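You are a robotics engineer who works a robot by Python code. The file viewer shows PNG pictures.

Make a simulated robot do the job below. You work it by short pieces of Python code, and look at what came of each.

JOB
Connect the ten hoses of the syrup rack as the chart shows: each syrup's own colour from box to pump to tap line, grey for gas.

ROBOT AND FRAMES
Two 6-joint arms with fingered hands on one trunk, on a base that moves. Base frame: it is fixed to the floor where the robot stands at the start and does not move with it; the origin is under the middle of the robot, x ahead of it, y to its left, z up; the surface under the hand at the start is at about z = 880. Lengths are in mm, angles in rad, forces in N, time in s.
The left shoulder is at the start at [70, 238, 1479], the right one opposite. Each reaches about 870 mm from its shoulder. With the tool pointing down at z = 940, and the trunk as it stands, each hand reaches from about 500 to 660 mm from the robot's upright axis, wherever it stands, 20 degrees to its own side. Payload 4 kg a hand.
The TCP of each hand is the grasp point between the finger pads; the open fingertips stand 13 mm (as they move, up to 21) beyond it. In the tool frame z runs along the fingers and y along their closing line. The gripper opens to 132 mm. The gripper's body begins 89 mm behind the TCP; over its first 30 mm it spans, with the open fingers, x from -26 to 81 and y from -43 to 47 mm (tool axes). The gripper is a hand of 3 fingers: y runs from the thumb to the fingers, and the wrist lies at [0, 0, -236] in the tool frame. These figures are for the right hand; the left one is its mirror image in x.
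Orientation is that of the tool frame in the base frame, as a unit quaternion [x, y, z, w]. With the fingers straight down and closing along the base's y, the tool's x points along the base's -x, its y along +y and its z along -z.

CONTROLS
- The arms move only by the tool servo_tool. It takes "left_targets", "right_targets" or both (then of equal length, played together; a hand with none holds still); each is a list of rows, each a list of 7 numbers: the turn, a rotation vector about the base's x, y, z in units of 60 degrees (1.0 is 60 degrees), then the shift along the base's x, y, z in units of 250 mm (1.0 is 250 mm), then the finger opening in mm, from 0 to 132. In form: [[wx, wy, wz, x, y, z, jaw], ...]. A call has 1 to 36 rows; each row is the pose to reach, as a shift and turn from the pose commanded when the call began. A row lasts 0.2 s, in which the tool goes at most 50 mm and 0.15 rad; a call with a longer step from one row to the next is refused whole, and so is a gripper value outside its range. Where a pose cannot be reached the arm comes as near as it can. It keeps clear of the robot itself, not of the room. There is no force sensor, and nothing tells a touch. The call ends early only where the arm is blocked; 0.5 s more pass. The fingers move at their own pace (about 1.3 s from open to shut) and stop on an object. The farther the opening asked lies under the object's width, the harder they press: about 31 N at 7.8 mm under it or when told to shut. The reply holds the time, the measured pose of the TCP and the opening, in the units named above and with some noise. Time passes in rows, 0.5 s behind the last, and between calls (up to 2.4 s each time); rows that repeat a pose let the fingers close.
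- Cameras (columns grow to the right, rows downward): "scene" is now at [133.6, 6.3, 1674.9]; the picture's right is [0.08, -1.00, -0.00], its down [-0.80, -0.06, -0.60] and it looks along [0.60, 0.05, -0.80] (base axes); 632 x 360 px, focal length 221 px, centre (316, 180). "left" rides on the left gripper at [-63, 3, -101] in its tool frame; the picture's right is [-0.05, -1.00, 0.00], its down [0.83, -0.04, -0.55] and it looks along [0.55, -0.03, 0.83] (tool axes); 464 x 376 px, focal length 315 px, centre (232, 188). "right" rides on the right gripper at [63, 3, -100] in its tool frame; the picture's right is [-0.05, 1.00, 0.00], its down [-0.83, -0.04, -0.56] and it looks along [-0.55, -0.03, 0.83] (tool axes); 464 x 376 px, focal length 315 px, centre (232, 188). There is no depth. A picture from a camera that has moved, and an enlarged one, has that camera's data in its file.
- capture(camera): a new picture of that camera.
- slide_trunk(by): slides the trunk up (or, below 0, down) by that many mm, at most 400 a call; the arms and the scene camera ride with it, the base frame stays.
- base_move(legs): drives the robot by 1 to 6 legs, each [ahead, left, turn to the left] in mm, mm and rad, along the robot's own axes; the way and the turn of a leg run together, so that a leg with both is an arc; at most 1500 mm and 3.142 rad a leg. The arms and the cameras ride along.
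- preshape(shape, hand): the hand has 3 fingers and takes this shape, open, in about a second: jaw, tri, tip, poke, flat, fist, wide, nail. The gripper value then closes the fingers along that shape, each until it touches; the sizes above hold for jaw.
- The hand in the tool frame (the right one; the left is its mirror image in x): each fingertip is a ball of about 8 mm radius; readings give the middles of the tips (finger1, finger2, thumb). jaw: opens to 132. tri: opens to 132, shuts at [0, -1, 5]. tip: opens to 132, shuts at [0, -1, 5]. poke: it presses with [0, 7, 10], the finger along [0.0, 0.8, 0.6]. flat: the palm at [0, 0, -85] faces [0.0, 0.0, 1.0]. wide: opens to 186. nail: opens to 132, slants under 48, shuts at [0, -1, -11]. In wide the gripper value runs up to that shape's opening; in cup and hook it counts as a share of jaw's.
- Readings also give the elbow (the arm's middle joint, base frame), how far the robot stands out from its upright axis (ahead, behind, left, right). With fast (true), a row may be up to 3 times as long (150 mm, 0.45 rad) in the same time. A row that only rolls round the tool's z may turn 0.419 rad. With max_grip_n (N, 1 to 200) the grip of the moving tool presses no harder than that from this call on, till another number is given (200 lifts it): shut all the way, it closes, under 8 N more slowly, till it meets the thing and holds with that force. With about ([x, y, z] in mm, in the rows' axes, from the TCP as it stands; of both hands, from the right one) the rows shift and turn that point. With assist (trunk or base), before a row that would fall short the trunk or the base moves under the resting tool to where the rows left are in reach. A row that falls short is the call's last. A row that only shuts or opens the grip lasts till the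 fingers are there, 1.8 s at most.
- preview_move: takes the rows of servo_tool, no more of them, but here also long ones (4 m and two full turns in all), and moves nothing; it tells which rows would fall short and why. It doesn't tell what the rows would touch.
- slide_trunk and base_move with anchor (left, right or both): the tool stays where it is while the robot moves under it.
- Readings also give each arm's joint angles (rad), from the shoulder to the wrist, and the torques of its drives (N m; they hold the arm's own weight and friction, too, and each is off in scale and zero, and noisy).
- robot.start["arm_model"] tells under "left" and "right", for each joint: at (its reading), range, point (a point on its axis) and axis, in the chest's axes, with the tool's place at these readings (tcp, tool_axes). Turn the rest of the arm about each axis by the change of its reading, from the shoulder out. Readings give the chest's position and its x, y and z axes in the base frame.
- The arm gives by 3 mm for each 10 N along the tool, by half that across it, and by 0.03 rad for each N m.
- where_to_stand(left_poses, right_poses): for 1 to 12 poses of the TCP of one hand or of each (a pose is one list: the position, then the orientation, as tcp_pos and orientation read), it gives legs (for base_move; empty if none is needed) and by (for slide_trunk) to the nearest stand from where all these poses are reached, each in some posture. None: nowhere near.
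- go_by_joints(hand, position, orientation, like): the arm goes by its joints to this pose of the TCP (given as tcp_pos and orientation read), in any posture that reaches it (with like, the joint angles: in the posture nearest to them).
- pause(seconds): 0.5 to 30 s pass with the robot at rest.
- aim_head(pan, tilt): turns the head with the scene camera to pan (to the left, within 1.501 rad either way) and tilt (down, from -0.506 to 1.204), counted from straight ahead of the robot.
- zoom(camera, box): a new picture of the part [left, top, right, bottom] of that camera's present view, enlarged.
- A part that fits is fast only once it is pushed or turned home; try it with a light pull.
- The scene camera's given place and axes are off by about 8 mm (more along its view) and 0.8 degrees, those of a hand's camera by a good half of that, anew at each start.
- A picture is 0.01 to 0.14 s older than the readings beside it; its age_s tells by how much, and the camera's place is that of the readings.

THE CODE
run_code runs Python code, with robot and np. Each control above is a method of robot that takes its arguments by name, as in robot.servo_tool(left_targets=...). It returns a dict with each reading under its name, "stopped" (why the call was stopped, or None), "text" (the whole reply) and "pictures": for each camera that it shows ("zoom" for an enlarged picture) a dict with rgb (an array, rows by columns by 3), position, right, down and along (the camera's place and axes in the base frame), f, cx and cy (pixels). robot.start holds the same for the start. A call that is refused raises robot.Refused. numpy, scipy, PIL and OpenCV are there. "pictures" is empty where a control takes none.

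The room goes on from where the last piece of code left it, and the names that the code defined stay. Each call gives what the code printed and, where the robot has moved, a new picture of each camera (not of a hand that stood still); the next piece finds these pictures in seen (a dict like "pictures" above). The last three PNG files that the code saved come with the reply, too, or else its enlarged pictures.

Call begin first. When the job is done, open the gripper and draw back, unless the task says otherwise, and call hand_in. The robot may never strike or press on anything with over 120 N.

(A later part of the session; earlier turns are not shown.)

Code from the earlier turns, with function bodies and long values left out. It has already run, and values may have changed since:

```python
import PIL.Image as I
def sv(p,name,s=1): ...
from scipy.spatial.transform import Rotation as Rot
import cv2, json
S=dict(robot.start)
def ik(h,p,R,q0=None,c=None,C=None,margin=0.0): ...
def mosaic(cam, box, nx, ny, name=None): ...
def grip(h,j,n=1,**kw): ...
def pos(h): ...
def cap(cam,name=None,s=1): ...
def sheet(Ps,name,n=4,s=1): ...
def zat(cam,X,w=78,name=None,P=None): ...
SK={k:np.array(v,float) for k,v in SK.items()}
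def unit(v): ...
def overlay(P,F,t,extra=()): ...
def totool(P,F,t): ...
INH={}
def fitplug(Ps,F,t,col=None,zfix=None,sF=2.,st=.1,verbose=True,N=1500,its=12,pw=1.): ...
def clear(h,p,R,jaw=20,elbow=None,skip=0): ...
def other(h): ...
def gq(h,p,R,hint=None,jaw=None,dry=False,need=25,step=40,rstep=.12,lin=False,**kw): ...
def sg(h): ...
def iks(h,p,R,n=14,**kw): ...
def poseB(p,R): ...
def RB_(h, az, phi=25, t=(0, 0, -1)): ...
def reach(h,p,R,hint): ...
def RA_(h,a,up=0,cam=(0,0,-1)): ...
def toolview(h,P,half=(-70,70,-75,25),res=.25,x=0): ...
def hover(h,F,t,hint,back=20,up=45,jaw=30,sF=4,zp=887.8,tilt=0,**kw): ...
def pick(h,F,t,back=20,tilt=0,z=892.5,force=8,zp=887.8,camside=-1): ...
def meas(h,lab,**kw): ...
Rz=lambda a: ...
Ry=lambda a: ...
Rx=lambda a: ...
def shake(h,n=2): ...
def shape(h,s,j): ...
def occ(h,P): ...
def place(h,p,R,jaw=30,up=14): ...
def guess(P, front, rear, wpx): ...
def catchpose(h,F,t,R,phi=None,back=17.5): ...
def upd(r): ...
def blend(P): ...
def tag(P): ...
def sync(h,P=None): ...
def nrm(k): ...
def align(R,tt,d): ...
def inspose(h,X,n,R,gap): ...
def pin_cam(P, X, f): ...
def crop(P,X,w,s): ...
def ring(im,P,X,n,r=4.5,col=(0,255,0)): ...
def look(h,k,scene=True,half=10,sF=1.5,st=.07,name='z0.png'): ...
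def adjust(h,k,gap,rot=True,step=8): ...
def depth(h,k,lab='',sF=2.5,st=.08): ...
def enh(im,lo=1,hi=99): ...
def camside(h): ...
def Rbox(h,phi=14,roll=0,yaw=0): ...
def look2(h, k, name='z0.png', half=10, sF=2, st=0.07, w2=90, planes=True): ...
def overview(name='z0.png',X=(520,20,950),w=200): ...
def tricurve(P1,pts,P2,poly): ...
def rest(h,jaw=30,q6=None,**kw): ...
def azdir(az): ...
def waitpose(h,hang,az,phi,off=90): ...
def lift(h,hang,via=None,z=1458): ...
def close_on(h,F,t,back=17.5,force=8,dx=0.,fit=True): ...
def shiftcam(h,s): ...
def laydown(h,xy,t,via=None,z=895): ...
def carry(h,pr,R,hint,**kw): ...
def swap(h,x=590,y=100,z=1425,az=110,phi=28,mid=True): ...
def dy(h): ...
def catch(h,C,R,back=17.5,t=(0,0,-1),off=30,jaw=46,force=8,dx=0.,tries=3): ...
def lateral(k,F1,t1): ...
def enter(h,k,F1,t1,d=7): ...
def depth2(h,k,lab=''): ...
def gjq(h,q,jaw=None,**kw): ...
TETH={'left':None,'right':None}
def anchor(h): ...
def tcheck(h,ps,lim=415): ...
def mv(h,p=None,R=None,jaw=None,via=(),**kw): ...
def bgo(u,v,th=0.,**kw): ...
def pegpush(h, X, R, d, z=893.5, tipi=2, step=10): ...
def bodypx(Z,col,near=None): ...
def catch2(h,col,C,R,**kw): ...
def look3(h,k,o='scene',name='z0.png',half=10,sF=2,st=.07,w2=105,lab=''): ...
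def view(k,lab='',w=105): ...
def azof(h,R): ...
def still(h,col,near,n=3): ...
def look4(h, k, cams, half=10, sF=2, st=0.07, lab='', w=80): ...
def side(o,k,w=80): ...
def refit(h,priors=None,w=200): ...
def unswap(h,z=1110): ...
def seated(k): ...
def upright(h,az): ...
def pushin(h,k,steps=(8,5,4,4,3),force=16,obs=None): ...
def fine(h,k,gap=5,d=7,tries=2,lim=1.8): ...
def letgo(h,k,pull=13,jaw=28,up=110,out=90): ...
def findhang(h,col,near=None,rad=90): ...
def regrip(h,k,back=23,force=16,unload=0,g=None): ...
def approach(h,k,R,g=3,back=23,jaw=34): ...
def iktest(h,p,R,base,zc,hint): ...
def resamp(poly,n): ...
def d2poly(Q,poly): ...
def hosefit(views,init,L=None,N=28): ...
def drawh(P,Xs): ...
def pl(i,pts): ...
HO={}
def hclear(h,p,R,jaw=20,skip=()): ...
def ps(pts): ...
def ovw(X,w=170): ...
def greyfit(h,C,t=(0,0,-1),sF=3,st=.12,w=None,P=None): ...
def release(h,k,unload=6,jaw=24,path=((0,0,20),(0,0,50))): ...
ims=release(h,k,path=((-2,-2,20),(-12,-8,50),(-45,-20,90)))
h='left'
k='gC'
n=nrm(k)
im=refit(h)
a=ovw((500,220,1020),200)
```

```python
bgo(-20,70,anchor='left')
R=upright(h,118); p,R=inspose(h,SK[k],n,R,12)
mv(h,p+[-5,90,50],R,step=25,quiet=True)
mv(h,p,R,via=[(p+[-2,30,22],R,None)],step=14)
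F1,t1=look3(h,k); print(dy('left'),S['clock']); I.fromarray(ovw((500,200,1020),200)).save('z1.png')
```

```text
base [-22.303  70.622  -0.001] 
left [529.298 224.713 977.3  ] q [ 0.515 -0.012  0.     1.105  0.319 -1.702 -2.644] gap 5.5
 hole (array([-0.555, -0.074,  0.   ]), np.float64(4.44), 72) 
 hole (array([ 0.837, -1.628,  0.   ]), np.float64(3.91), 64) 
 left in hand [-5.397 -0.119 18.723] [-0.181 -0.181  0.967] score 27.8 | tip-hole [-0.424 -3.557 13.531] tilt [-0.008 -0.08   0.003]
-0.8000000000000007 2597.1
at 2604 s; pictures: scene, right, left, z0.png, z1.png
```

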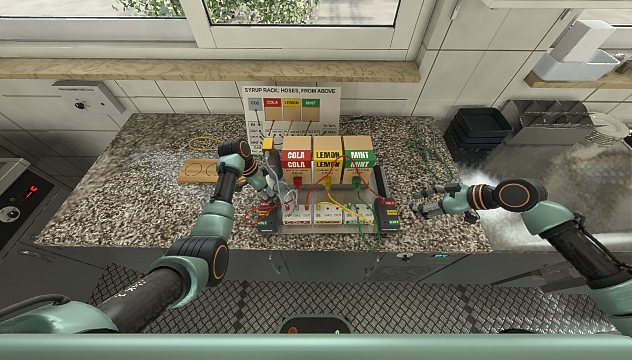

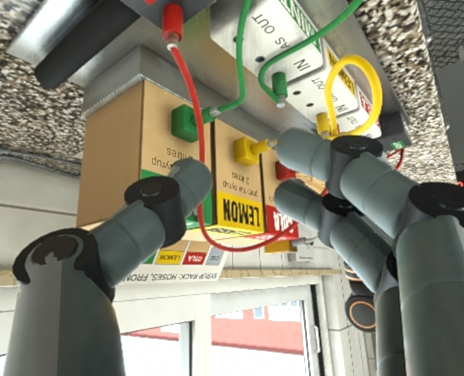

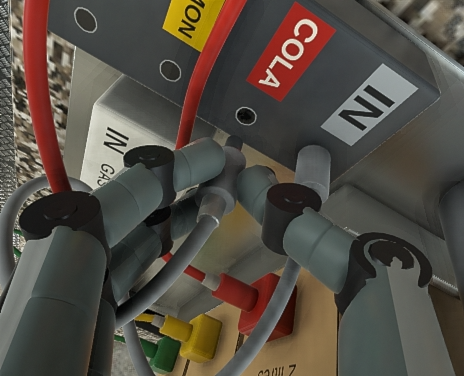

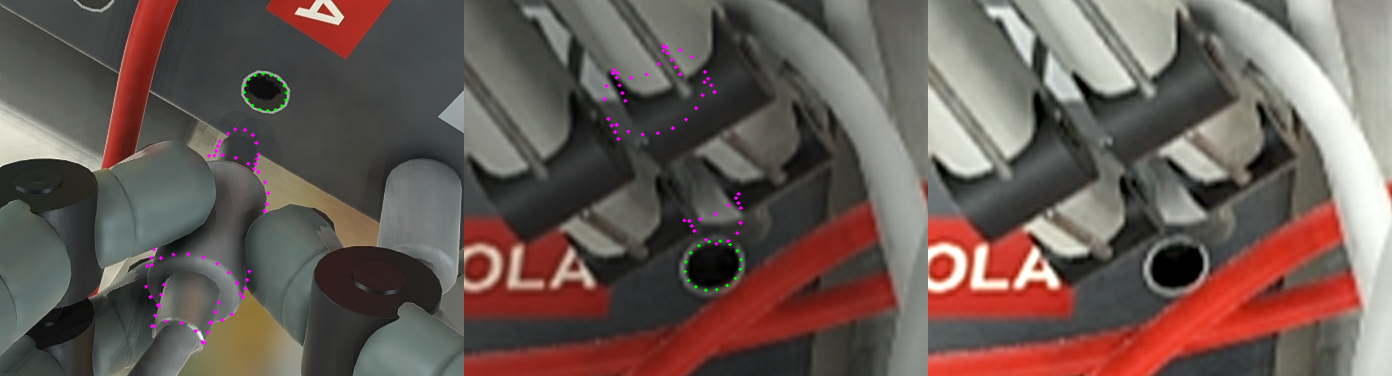

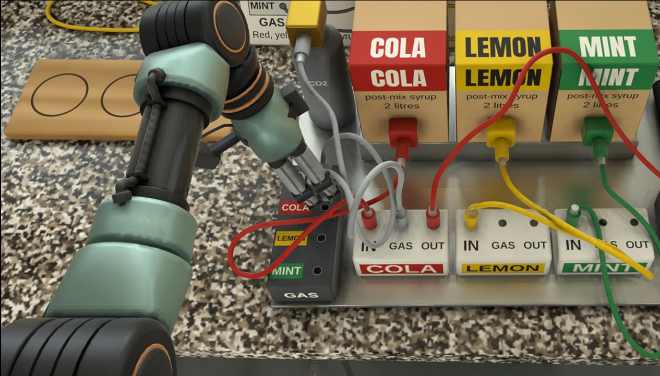

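```python
adjust(h,k,4,rot=True)
F1,t1=look3(h,k); print(dy('left'),S[h+'_finger_gap'],S[h+'_fingertips'],S['clock'])
```

```text
hole (array([-0.152, -1.243,  0.   ]), np.float64(4.49), 56) 
 hole (array([ 0.973, -1.634,  0.   ]), np.float64(4.09), 23) NOT USED
 left in hand [-3.264  0.173 20.192] [-0.147 -0.175  0.973] score 29.0 | tip-hole [-0.024 -2.664  3.743] tilt [ 0.01  -0.037  0.001]
-3.0999999999999996 5.3 [[-12.1, 8.6, 5.0], [12.4, 11.7, 5.0], [-0.6, -11.6, 4.4]] 2608.5
at 2611 s; pictures: scene, left, z0.png
```

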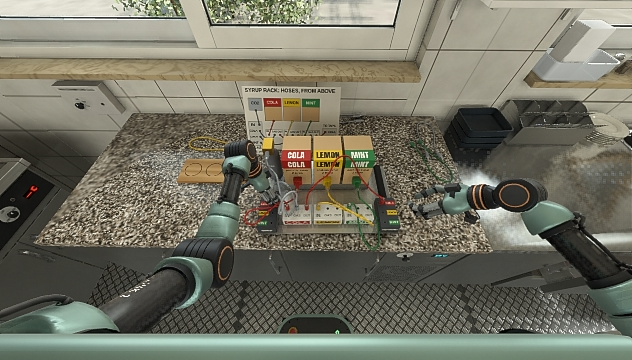

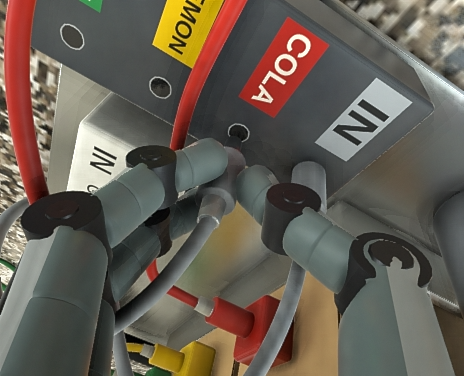

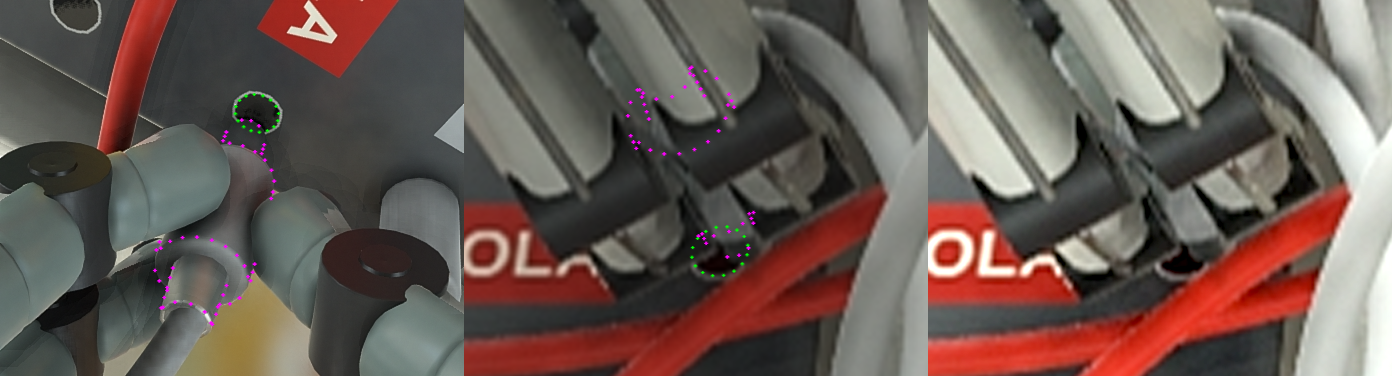

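```python
t0=np.array(S[h+'_joint torques'])
enter(h,k,F1+[0,-.5,0],t1,7)
ims=[depth(h,k,'entered'),enh(zat(h,SK[k],90)['rgb'])]; print(np.array(S[h+'_joint torques'])-t0)
Z=zat('scene',SK[k]+[0,0,10],105); ims.append(enh(crop(Z,SK[k]+[0,0,10],94,4)['rgb'])); sheet(ims,'z0.png',3)
```

```text
entered front face above socket 16.2 lateral [1.259 0.649 0.   ] tilt [ 0.035 -0.043  0.002] in hand [-0.601  1.703 17.907] score 16.7 6.4 [[-11.9, 6.1, 3.6], [12.9, 14.1, 6.0], [0.1, -10.5, 3.0]] tcp [530.817 230.097 962.628]
[-4.97  0.5  -0.21 -2.94 -0.14  0.39 -0.04]
at 2616 s; pictures: scene, left, z0.png
```

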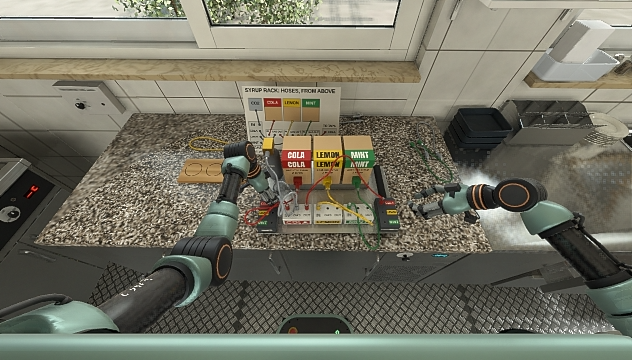

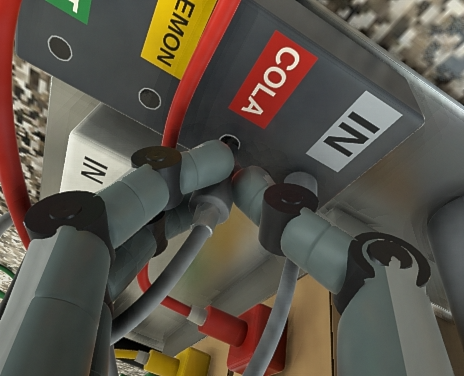

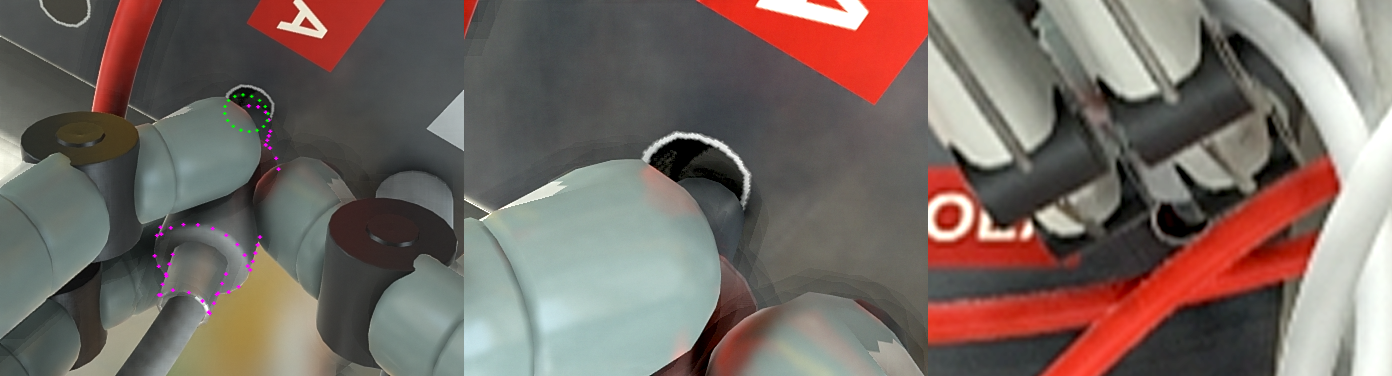

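```python
def peek(h,k):
    Z=zat('scene',SK[k]+[0,0,10],105)
    print(S[h+'_fingertips'],np.round(np.array(S[h+'_joint torques'])-t0,1)[[0,1,3]],pos(h))
    return [enh(zat(h,SK[k]+[0,0,8],120)['rgb']),enh(crop(Z,SK[k]+[0,0,10],94,4)['rgb'])]
mv(h,pos(h)+[0,0,3],step=3,quiet=True); ims=peek(h,k)
mv(h,pos(h)+[-3,1.8,0],step=3,quiet=True); ims+=peek(h,k)
sheet(ims,'z0.png',2)
```

```text
[[-11.9, 6.1, 3.6], [12.9, 14.1, 6.0], [0.1, -10.5, 3.0]] [-4.4 -0.3 -1.2] [530.547 229.169 962.2  ]
[[-12.0, 4.6, 4.6], [12.9, 14.1, 6.0], [0.1, -10.5, 3.0]] [-3.2  0.9 -0.8] [529.544 230.451 961.8  ]
at 2618 s; pictures: scene, z0.png
```

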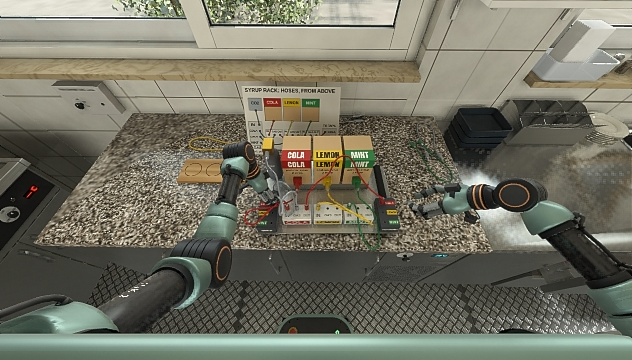

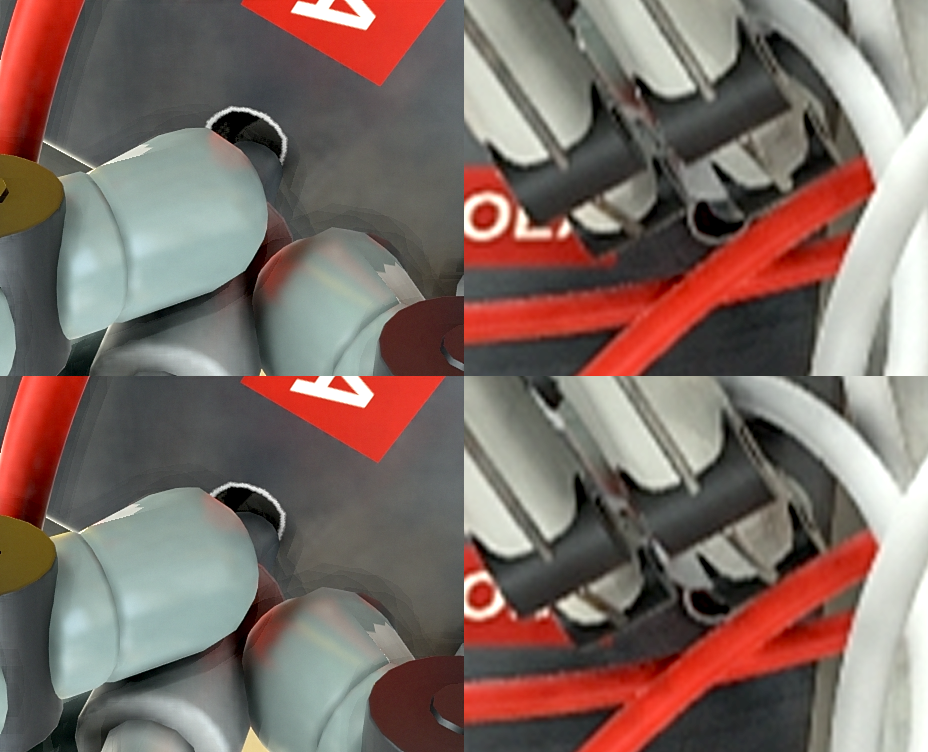

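```python
mv(h,pos(h)+[-2,1.6,0],step=3,quiet=True); ims=peek(h,k)
sheet(ims,'z0.png',2)
```

```text
[[-12.1, 5.0, 2.5], [12.9, 14.1, 6.0], [0.1, -10.5, 3.0]] [-2.6  0.4 -0.3] [527.242 232.456 961.3  ]
at 2618 s; pictures: scene, z0.png
```

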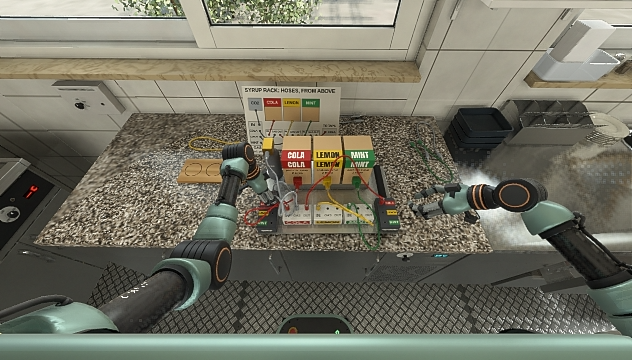

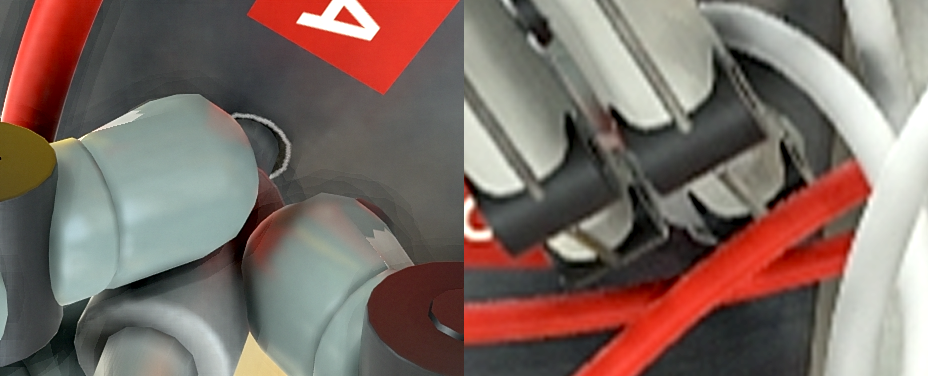

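```python
mv(h,pos(h)+[.6,.2,-3],step=3,quiet=True); ims=peek(h,k)
mv(h,pos(h)+[0,0,-3],step=3,quiet=True); ims+=peek(h,k)
sheet(ims,'z0.png',2)
```

```text
[[-12.1, 5.0, 2.5], [12.9, 14.1, 6.0], [0.1, -10.5, 3.0]] [-2.7  1.4 -1.2] [527.094 231.569 959.8  ]
[[-12.1, 5.0, 2.5], [12.9, 14.1, 6.0], [0.1, -10.5, 3.0]] [-3.9  1.6 -2. ] [528.443 230.533 957.7  ]
at 2620 s; pictures: scene, left, z0.png
```

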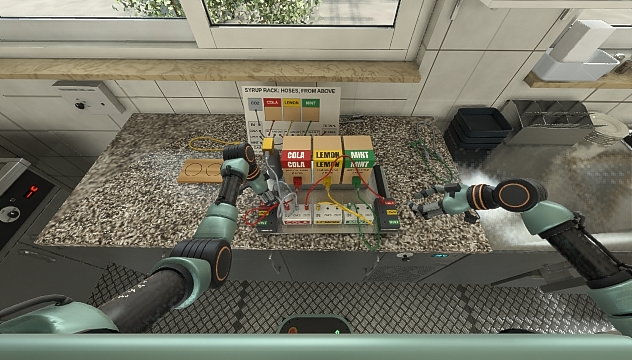

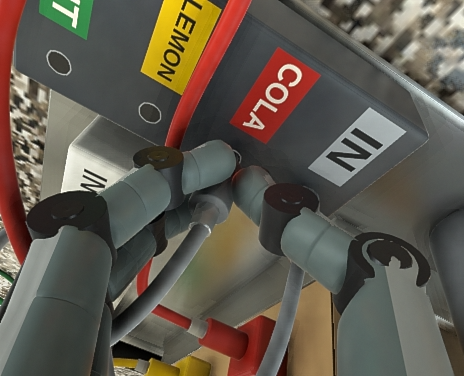

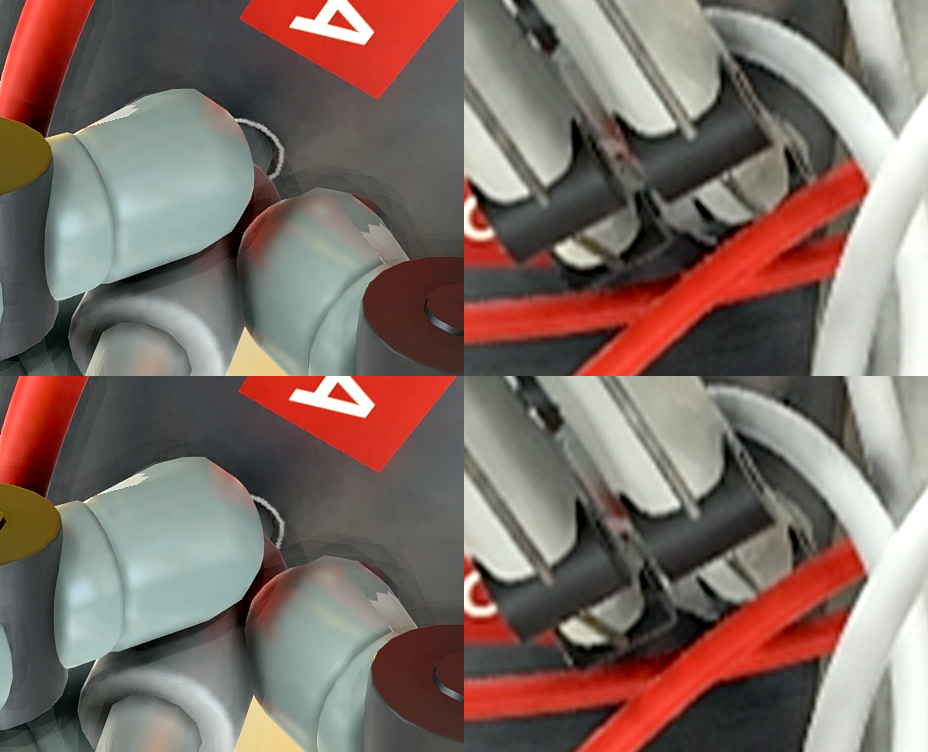

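```python
mv(h,pos(h)+[.3,-1,-3],step=3,quiet=True); ims=peek(h,k)
mv(h,pos(h)+[0,0,-3],step=3,quiet=True); ims+=peek(h,k)
ims.append(depth(h,k,'in')); sheet(ims,'z0.png',3)
```

```text
[[-12.1, 5.0, 2.5], [12.9, 14.1, 6.0], [0.1, -10.5, 3.0]] [-3.8  1.1 -1.9] [527.062 231.98  954.5  ]
[[-12.1, 5.0, 2.5], [12.9, 14.1, 6.0], [0.1, -10.5, 3.0]] [-5.9  1.3 -3. ] [528.706 230.895 953.4  ]
in front face above socket 6.9 lateral [-0.791  0.488  0.   ] tilt [ 0.046 -0.042  0.002] in hand [-0.159  1.632 17.801] score 14.6 5.9 [[-12.1, 5.0, 2.5], [12.9, 14.1, 6.0], [0.1, -10.5, 3.0]] tcp [528.462 230.287 953.192]
at 2621 s; pictures: scene, left, z0.png
```

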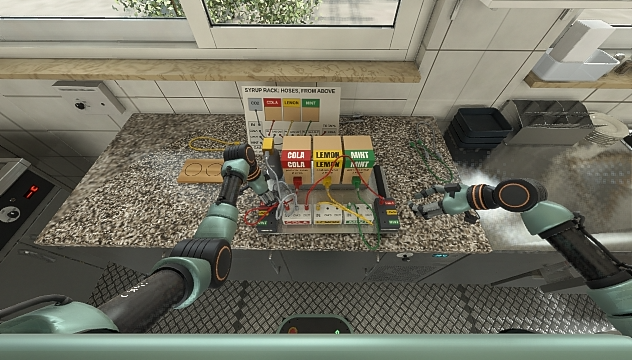

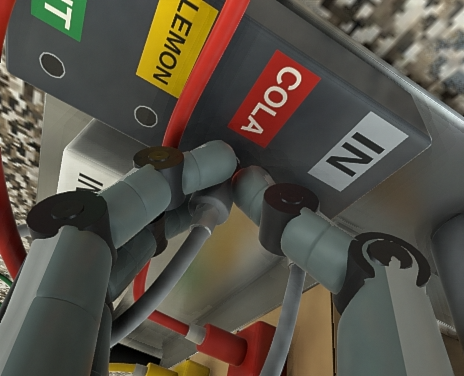

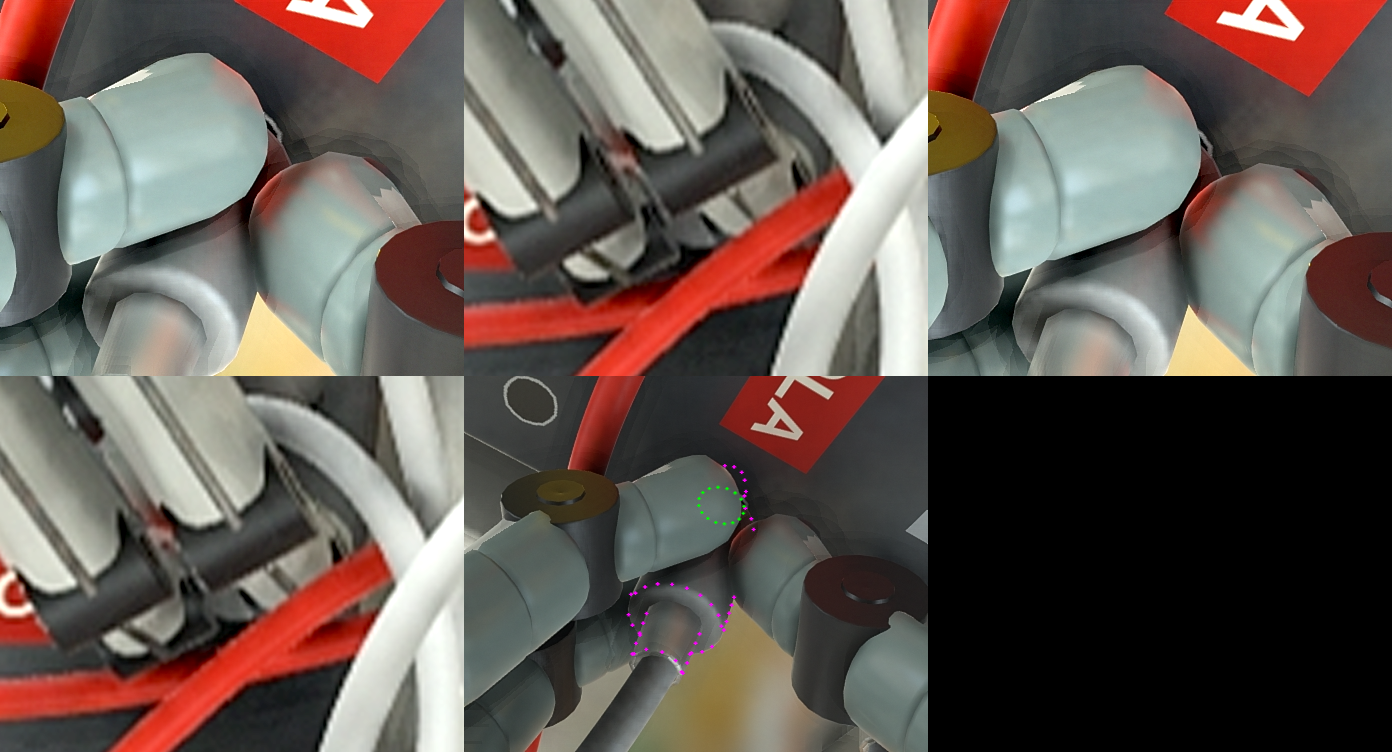

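```python
mv(h,pos(h)+[0,0,3],step=3,quiet=True)
grip(h,22,2,max_grip_n=10); a=cap(h)['rgb']
R=RB_(h,118,26); mv(h,SK[k]-look.eh+n*(6+22)-R.apply([0,2.5,4.5]),R,step=4,rstep=.06,quiet=True)
P=sync(h); F=SK[k]-look.eh+n*6; Z=occ(h,zat(h,F+12*n,200,P=P)); F,t=fitplug([Z],F,-n,sF=np.array([1.2,1.2,2.5]),st=.04)
sheet([a,overlay(Z,F,t)],'z0.png',2)
```

```text
plug F [525.059 224.935 936.258] t [ 0.053 -0.009 -0.999] score 31.3
at 2626 s; pictures: scene, left, z0.png
```

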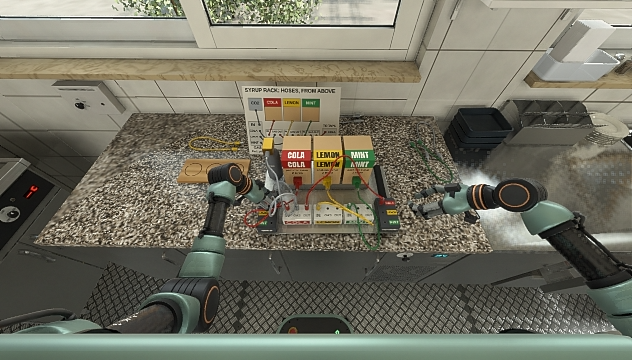

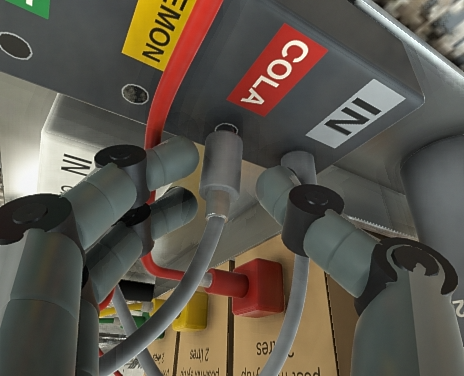

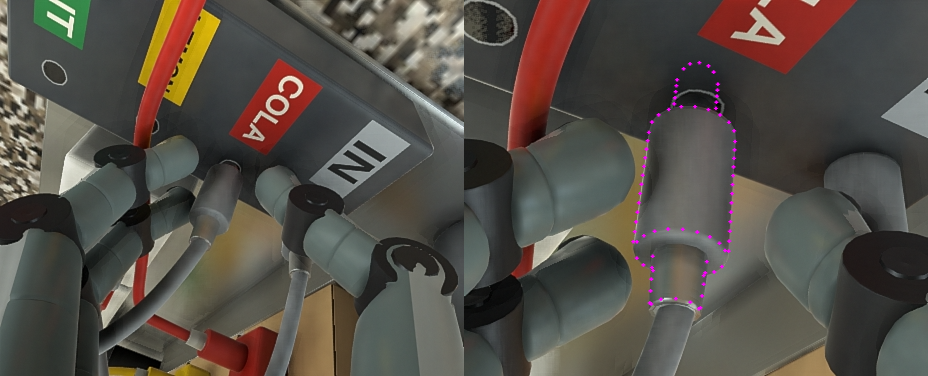

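```python
m=F-22*t-R.apply([0,2.5,4.5])-pos(h); print(m); mv(h,pos(h)+m,step=4,quiet=True)
P=sync(h); INH[h]=totool(P,F,t); grip(h,0,3,max_grip_n=16); print(dy(h),S[h+'_finger_gap'])
ims=pushin(h,k,steps=(4,4,3,3,2)); ims.append(depth(h,k,'pushed')); sheet(ims,'z0.png',4)
```

```text
[-0.998  0.891  0.277]
0.9000000000000004 5.2
cmd 4 moved 0.6 dtau [-2.9  1.1 -2.6] dy 0.9 5.2
cmd 8 moved 2.6 dtau [-3.8  1.  -3.2] dy 0.9 5.2
cmd 11 moved 4.4 dtau [-5.6  0.7 -4.4] dy 0.9 5.3
cmd 14 moved 8.6 dtau [-6.  -0.4 -3.5] dy 0.9 5.5
cmd 16 moved 8.7 dtau [-6.5  0.4 -4.8] dy 0.9 5.5
pushed front face above socket 0.8 lateral [-0.329 -0.398  0.   ] tilt [ 0.056 -0.043  0.002] in hand [-8.991  1.994 22.54 ] score 19.2 5.5 [[-11.7, 10.8, 4.5], [12.4, 9.9, 4.7], [-0.2, -11.1, 4.3]] tcp [526.773 226.966 954.355]
at 2631 s; pictures: scene, left, z0.png
```

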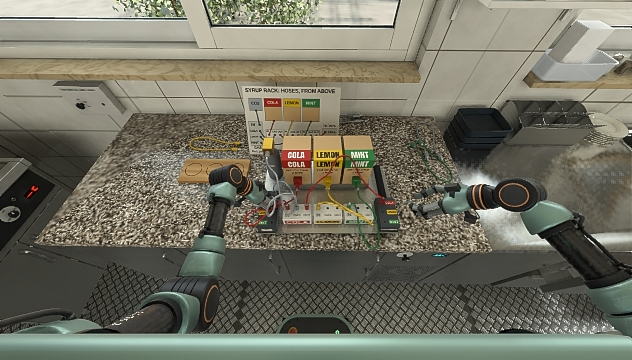

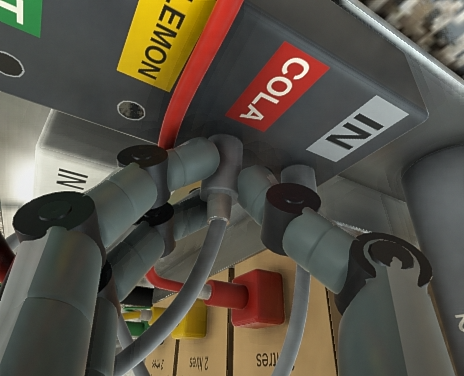

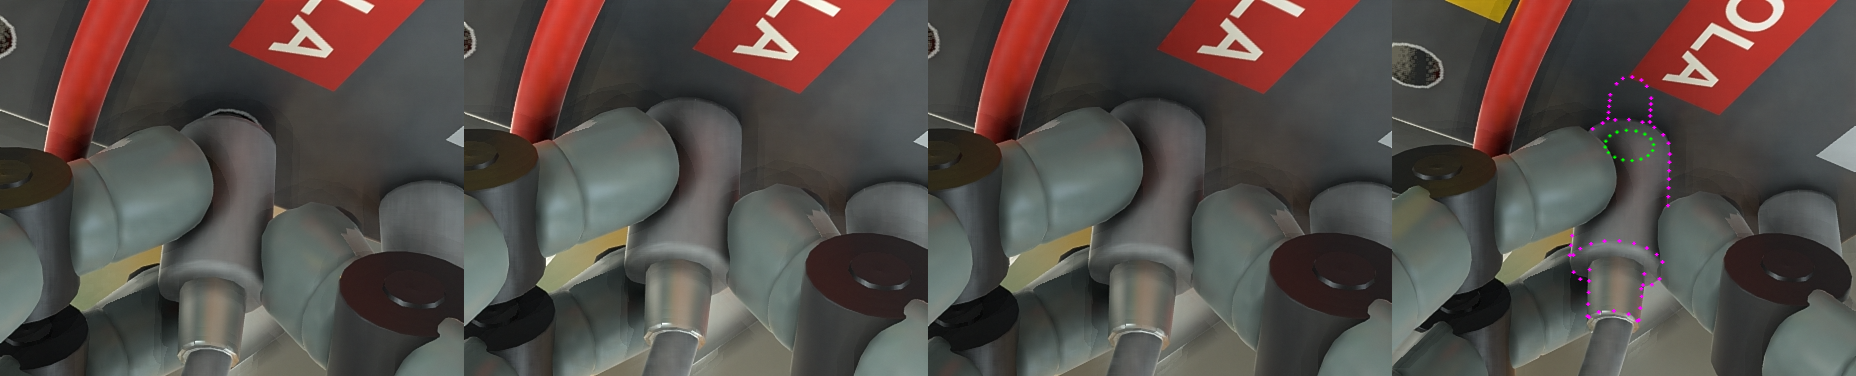

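```python
c=azdir(112)
ims=release(h,k,unload=7,path=(6*c+[0,0,10],35*c+[0,0,28],90*c+[0,0,50]))
mv(h,[510,370,1070],RB_(h,118,45),jaw=120,step=25,quiet=True)
VA=[mosaic(h,[0,0,464,376],2,2),overview(None,X=(520,150,990),w=200)]
sheet(ims,'z1.png',3)
I.fromarray(np.hstack([cv2.resize(VA[0]['rgb'],(696,564)),cv2.resize(VA[1]['rgb'],(990,564))])).save('z0.png')
```

```text
at 2638 s; pictures: scene, left, z1.png, z0.png
```

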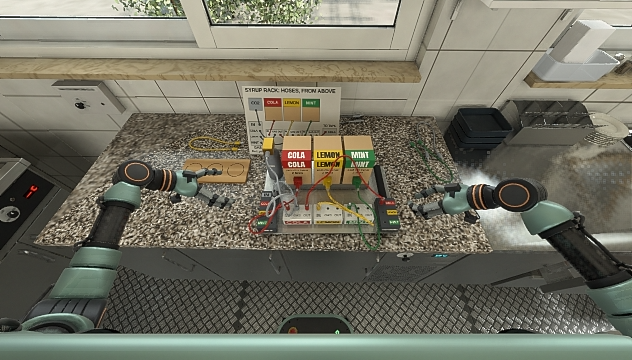

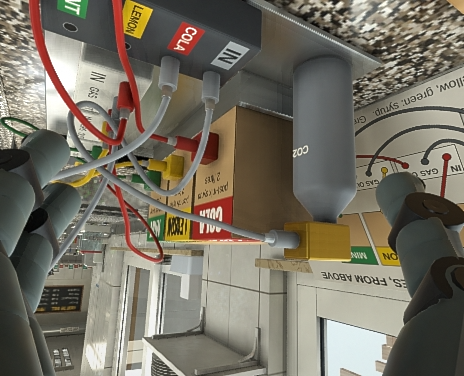

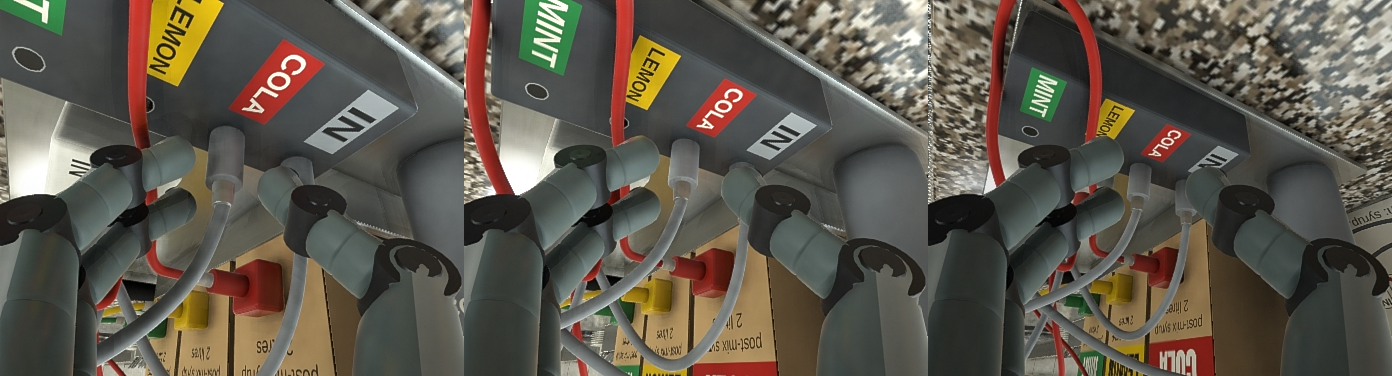

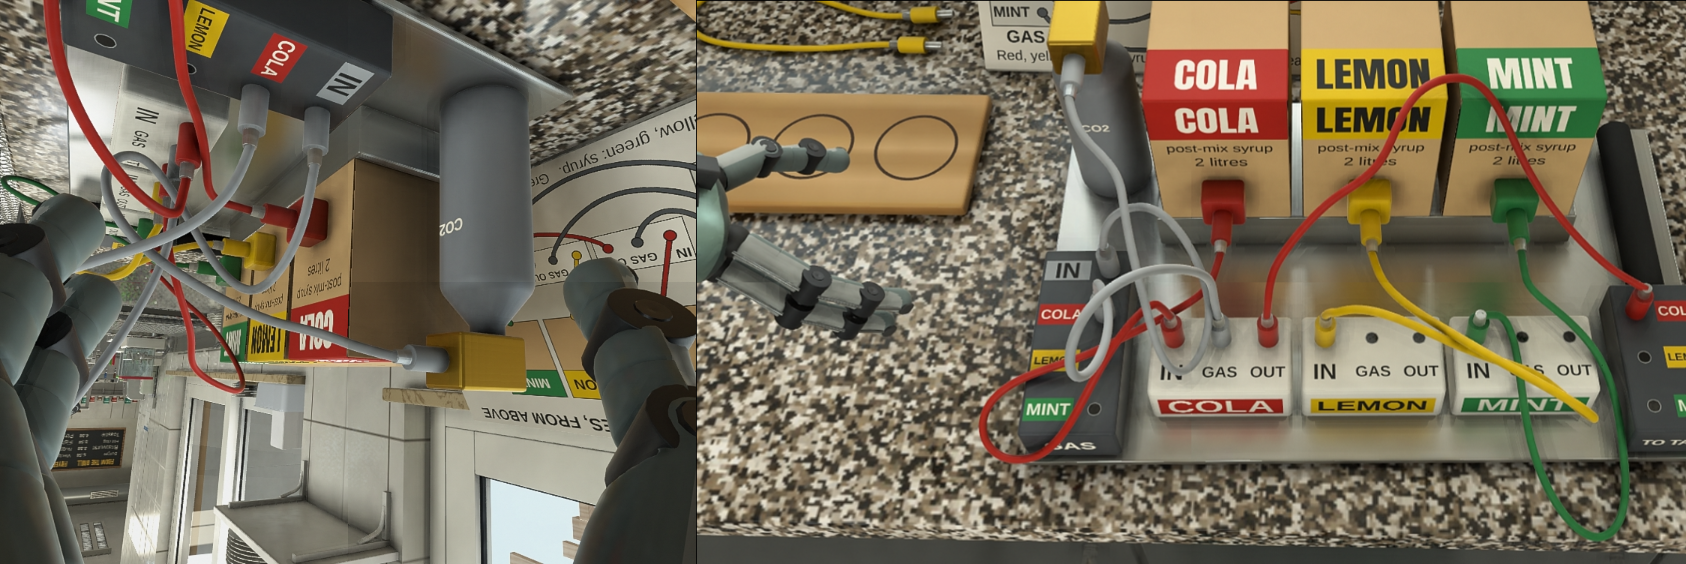

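```python
mv(h,[440,400,1080],RB_(h,130,50),step=30,quiet=True)
bgo(-150,60)
mv(h,[300,270,1075],RB_(h,170,55),step=30,quiet=True)
VA=[VA[0],mosaic(h,[0,0,464,376],2,2),overview(None,X=(500,190,1010),w=170)]
sheet([cv2.resize(v['rgb'],(696,564)) for v in VA[:2]],'z0.png',2); sv(VA[2],'z1.png')
```

```text
base [-151.437   59.786    0.002]
at 2643 s; pictures: scene, right, left, z0.png, z1.png
```

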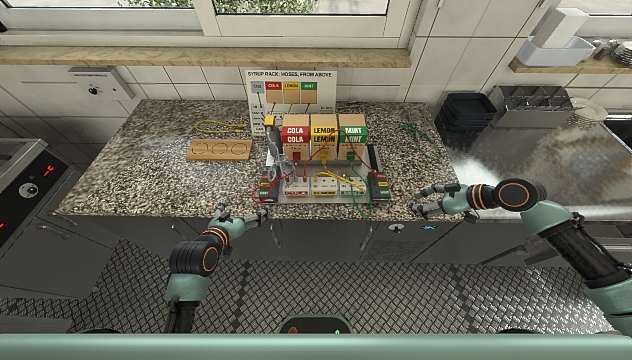

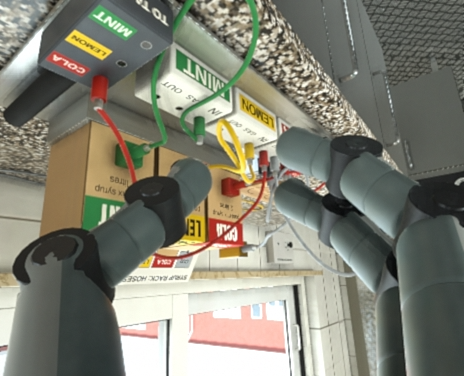

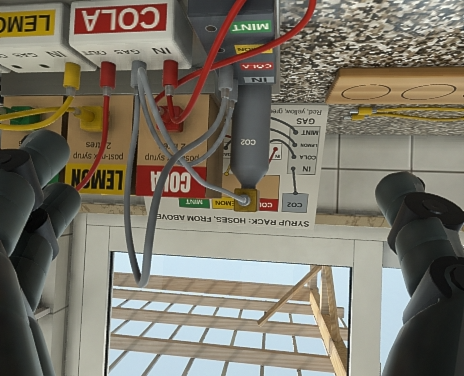

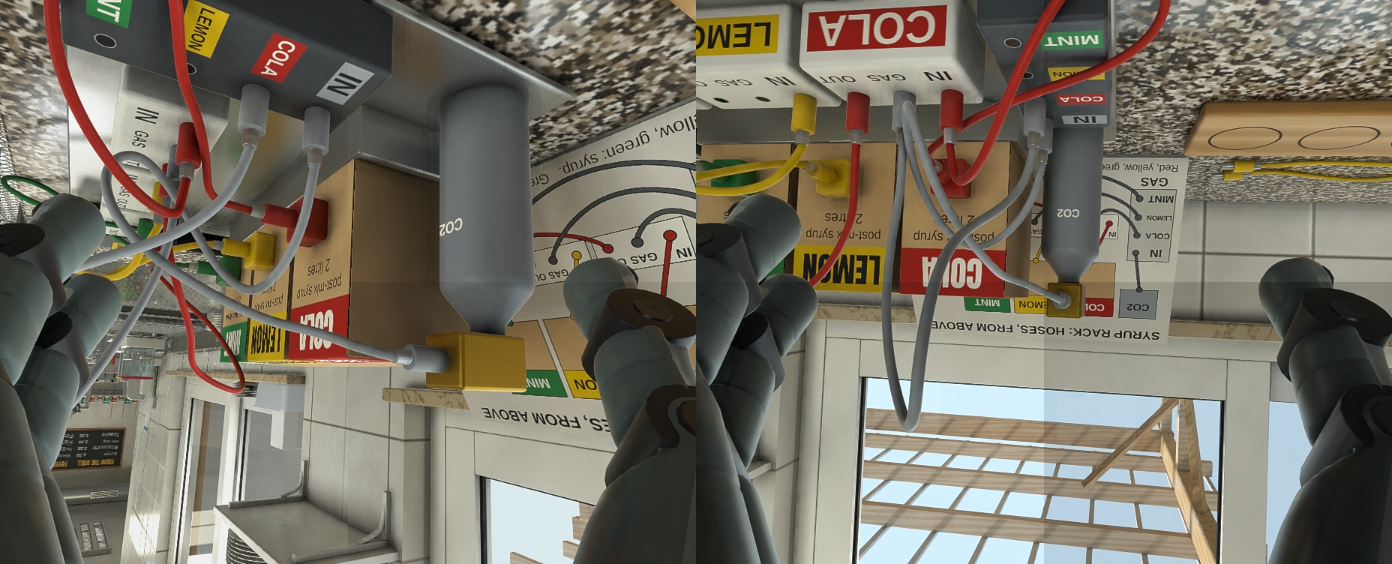

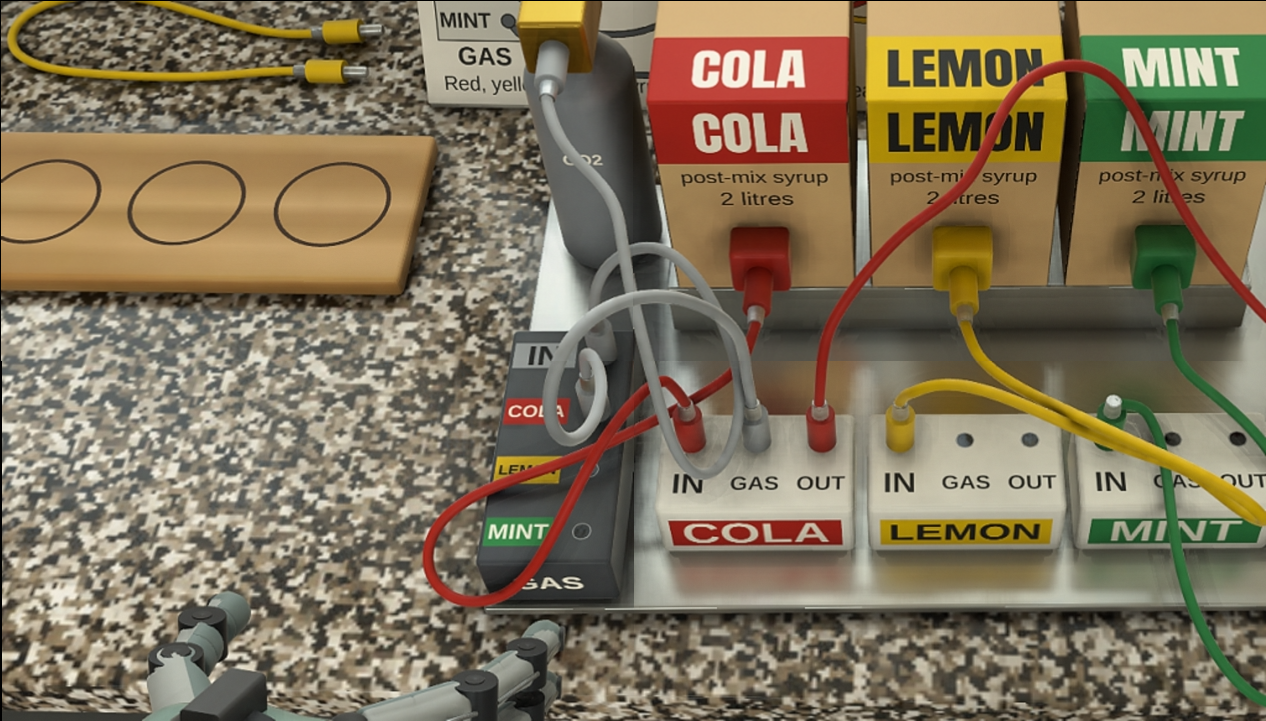

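```python
def p2(pts): return (VA[2],np.array(pts,float))
HO['rC']=hosefit([pl(0,[(250,211),(222,203),(207,185),(200,130),(183,70),(176,0)]),pl(0,[(50,0),(62,75),(100,150),(150,205),(175,212),(186,180)]),
 pl(1,[(935,155),(950,132),(1010,105),(1100,68),(1150,35),(1165,0)]),pl(1,[(1060,0),(1025,50),(995,125),(970,175),(955,178),(951,142)]),
 p2([(757,320),(735,370),(680,408),(600,445),(500,485),(440,522),(428,565),(460,600),(510,590),(550,535),(590,460),(630,400),(665,380),(686,402)])],
 [(557,132,968),(525,145,965),(495,220,945),(480,280,925),(435,295,920),(410,255,945),(450,210,990),(490,175,1000),(502,169,970)],L=460)
HO['gC']=hosefit([pl(0,[(247,147),(235,185),(190,225),(130,250),(75,270)]),pl(0,[(165,250),(150,290),(115,350),(82,400)]),
 pl(1,[(1035,145),(1015,195),(965,232),(940,275),(922,350),(912,425),(900,405),(890,340),(897,260),(901,140)]),
 p2([(587,355),(600,372),(603,410),(578,440),(555,425),(550,385),(580,330),(630,303),(680,300),(725,325),(748,370),(755,402)])],
 [(526.6,225.7,965),(510,222,1010),(440,205,1040),(390,200,1090),(400,190,1125),(450,160,1090),(495,135,1020),(502,133,970)],L=465)
HO['co2']=hosefit([pl(0,[(314,165),(305,215),(280,265),(245,288),(210,270),(175,210),(150,168),(125,156),(107,175),(120,215),(165,265),(250,310),(330,338),(395,355)]),
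 pl(1,[(1042,165),(1028,215),(995,242),(965,238),(930,190),(908,130),(905,105),(920,150),(950,215),(1000,272),(1050,296)]),
 p2([(597,320),(600,275),(635,247),(675,255),(715,305),(738,380),(732,445),(700,472),(672,440),(645,350),(625,260),(610,200),(570,145),(547,95)])],HO['co2'])
for k_ in ('rC','gC','co2'): print(k_,np.round(HO[k_][::2]).astype(int).tolist())
```

```text
len 471.0 rms 0.8
len 484.0 rms 1.0
len 780.0 rms 1.8
rC [[557, 132, 968], [526, 146, 970], [510, 172, 956], [498, 204, 948], [484, 235, 943], [474, 267, 936], [461, 297, 925], [432, 308, 917], [414, 279, 915], [421, 249, 930], [431, 230, 959], [451, 212, 984], [478, 193, 999], [499, 173, 987]]
gC [[527, 226, 965], [514, 218, 996], [490, 207, 1019], [461, 198, 1037], [430, 199, 1050], [408, 201, 1075], [395, 200, 1108], [400, 193, 1139], [422, 191, 1129], [446, 163, 1123], [468, 149, 1096], [483, 141, 1062], [495, 136, 1026], [502, 132, 989]]
co2 [[567, 226, 965], [559, 203, 1024], [534, 154, 1028], [486, 137, 1007], [494, 185, 1003], [474, 157, 988], [475, 146, 953], [455, 169, 996], [428, 200, 1036], [399, 182, 1068], [440, 164, 1041], [492, 181, 1030], [545, 195, 1055], [596, 224, 1072]]
at 2643 s; pictures: none, as the robot has not moved
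```

```python
HO['co2']=resamp([(567,226,965),(560,205,1025),(530,165,1035),(495,145,990),(465,150,965),(460,170,1000),(500,190,1045),(560,205,1068),(621,239,1079)],28)
h='left'
def Rthumb(h,ydir,lean):
    y0=unit([ydir[0],ydir[1],0]); a=np.radians(lean); z=np.array([0,0,-np.cos(a)])-np.sin(a)*y0; y=y0*np.cos(a)+np.array([0,0,-np.sin(a)])
    return Rot.from_matrix(np.c_[np.cross(y,z),y,z])
mv(h,[380,380,1080],RB_(h,150,45),jaw=50,step=30,quiet=True)
bgo(-60,60)
R=Rthumb(h,(-.7,.7),-0); tip=np.array([0,-33,4.])
for lean in (0,12,20):
  R=Rthumb(h,(-.7,.7),lean)
  for X in ((505,296,912),(420,294,912),(408,270,912),(408,175,912)):
    p=np.array(X)-R.apply(tip); print(lean,X,clear(h,p,R,50),hclear(h,p,R,50,skip=('rC',)),ik(h,p,R,q0=[.5,0,0,1,0,-1.5,2.3]))
```

```text
base [-59.653  58.797   0.003] 
0 (505, 296, 912) (3.0, 'gas', 9) {} (array([ 0.409,  0.048,  0.   ,  1.112,  0.044, -1.519,  2.334]), np.float64(1.713668098485104e-13))
0 (420, 294, 912) (1.4, 'gas', 9) {} (array([ 0.116,  0.058,  0.   ,  1.508,  0.058, -1.621,  2.351]), np.float64(1.4593778129598667e-13))
0 (408, 270, 912) (4.9, 'gas', 9) {} (array([ 0.077, -0.007,  0.   ,  1.556, -0.007, -1.631,  2.355]), np.float64(1.3954751704571635e-13))
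0 (408, 175, 912) (23.0, 'counter', 0) {'co2': (25, 10, [464, 154, 972]), 'gC': (-38, 15, [395, 200, 1106])} (array([ 0.082, -0.267,  0.   ,  1.509, -0.265, -1.591,  2.372]), np.float64(1.4858793756324392e-13))
12 (505, 296, 912) (6.3, 'gas', 9) {} (array([ 0.292,  0.129,  0.   ,  1.232,  0.28 , -1.384,  2.294]), np.float64(6.210996485097829e-13))
12 (420, 294, 912) (5.6, 'gas', 9) {} (array([ 0.008,  0.163,  0.   ,  1.581,  0.312, -1.439,  2.348]), np.float64(1.6716269454160085e-13))
12 (408, 270, 912) (8.3, 'gas', 9) {} (array([-0.03 ,  0.098,  0.   ,  1.632,  0.246, -1.451,  2.354]), np.float64(3.645436597555576e-13))
12 (408, 175, 912) (9.3, 'counter', 0) {'gC': (-1, 15, [395, 200, 1106])} (array([-0.03 , -0.188,  0.   ,  1.619, -0.037, -1.439,  2.337]), np.float64(2.289301908483293e-13))
20 (505, 296, 912) (0.5, 'counter', 0) {} (array([ 0.227,  0.182,  0.   ,  1.265,  0.448, -1.267,  2.249]), np.float64(5.345246528161773e-12))
20 (420, 294, 912) (0.5, 'counter', 0) {} (array([-0.056,  0.23 ,  0.   ,  1.592,  0.483, -1.289,  2.319]), np.float64(1.5015791351111297e-12))
20 (408, 270, 912) (0.5, 'counter', 0) {} (array([-0.095,  0.167,  0.   ,  1.646,  0.417, -1.301,  2.331]), np.float64(5.301426454771133e-13))
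20 (408, 175, 912) (0.5, 'counter', 0) {'gC': (25, 14, [407, 201, 1076])} (array([-0.095, -0.126,  0.   ,  1.653,  0.131, -1.314,  2.31 ]), np.float64(2.3504656196811085e-11))
at 2646 s; pictures: scene, right, left
```

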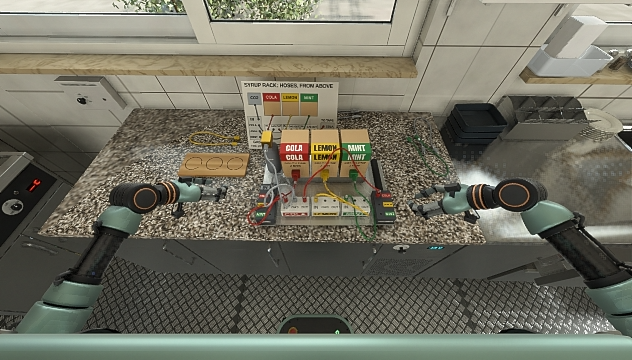

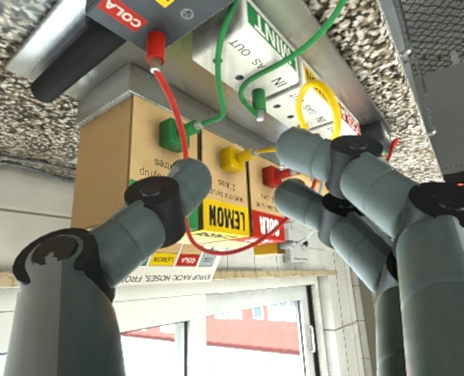

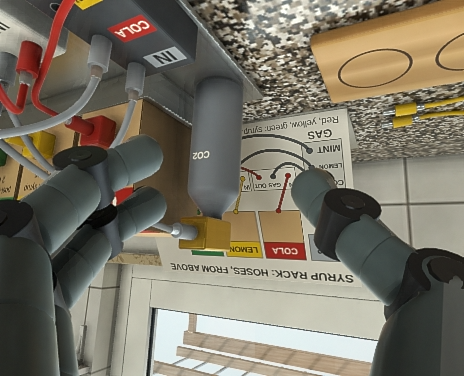

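```python
R=Rthumb(h,(-.7,.7),15)
def TP(X): return np.array(X,float)-R.apply(tip)
bgo(-70,-20,anchor='left')
gq(h,TP((505,330,1010)),R,hint=[.3,.2,0,1.3,.3,-1.5,2.3],jaw=50,lin=True,need=15,quiet=True)
mv(h,TP((505,297,917)),via=[(TP((505,300,950)),None,None)],step=12,quiet=True); a=ovw((450,230,950),130)
mv(h,TP((420,295,917)),step=10,quiet=True); b=ovw((450,230,950),130)
mv(h,TP((408,255,917)),via=[(TP((409,282,917)),None,None)],step=10,quiet=True); c=ovw((450,230,950),130)
sheet([a,b,c],'z0.png',2)
```

```text
base [-68.634 -18.275   0.   ]
at 2664 s; pictures: scene, right, left, z0.png
```

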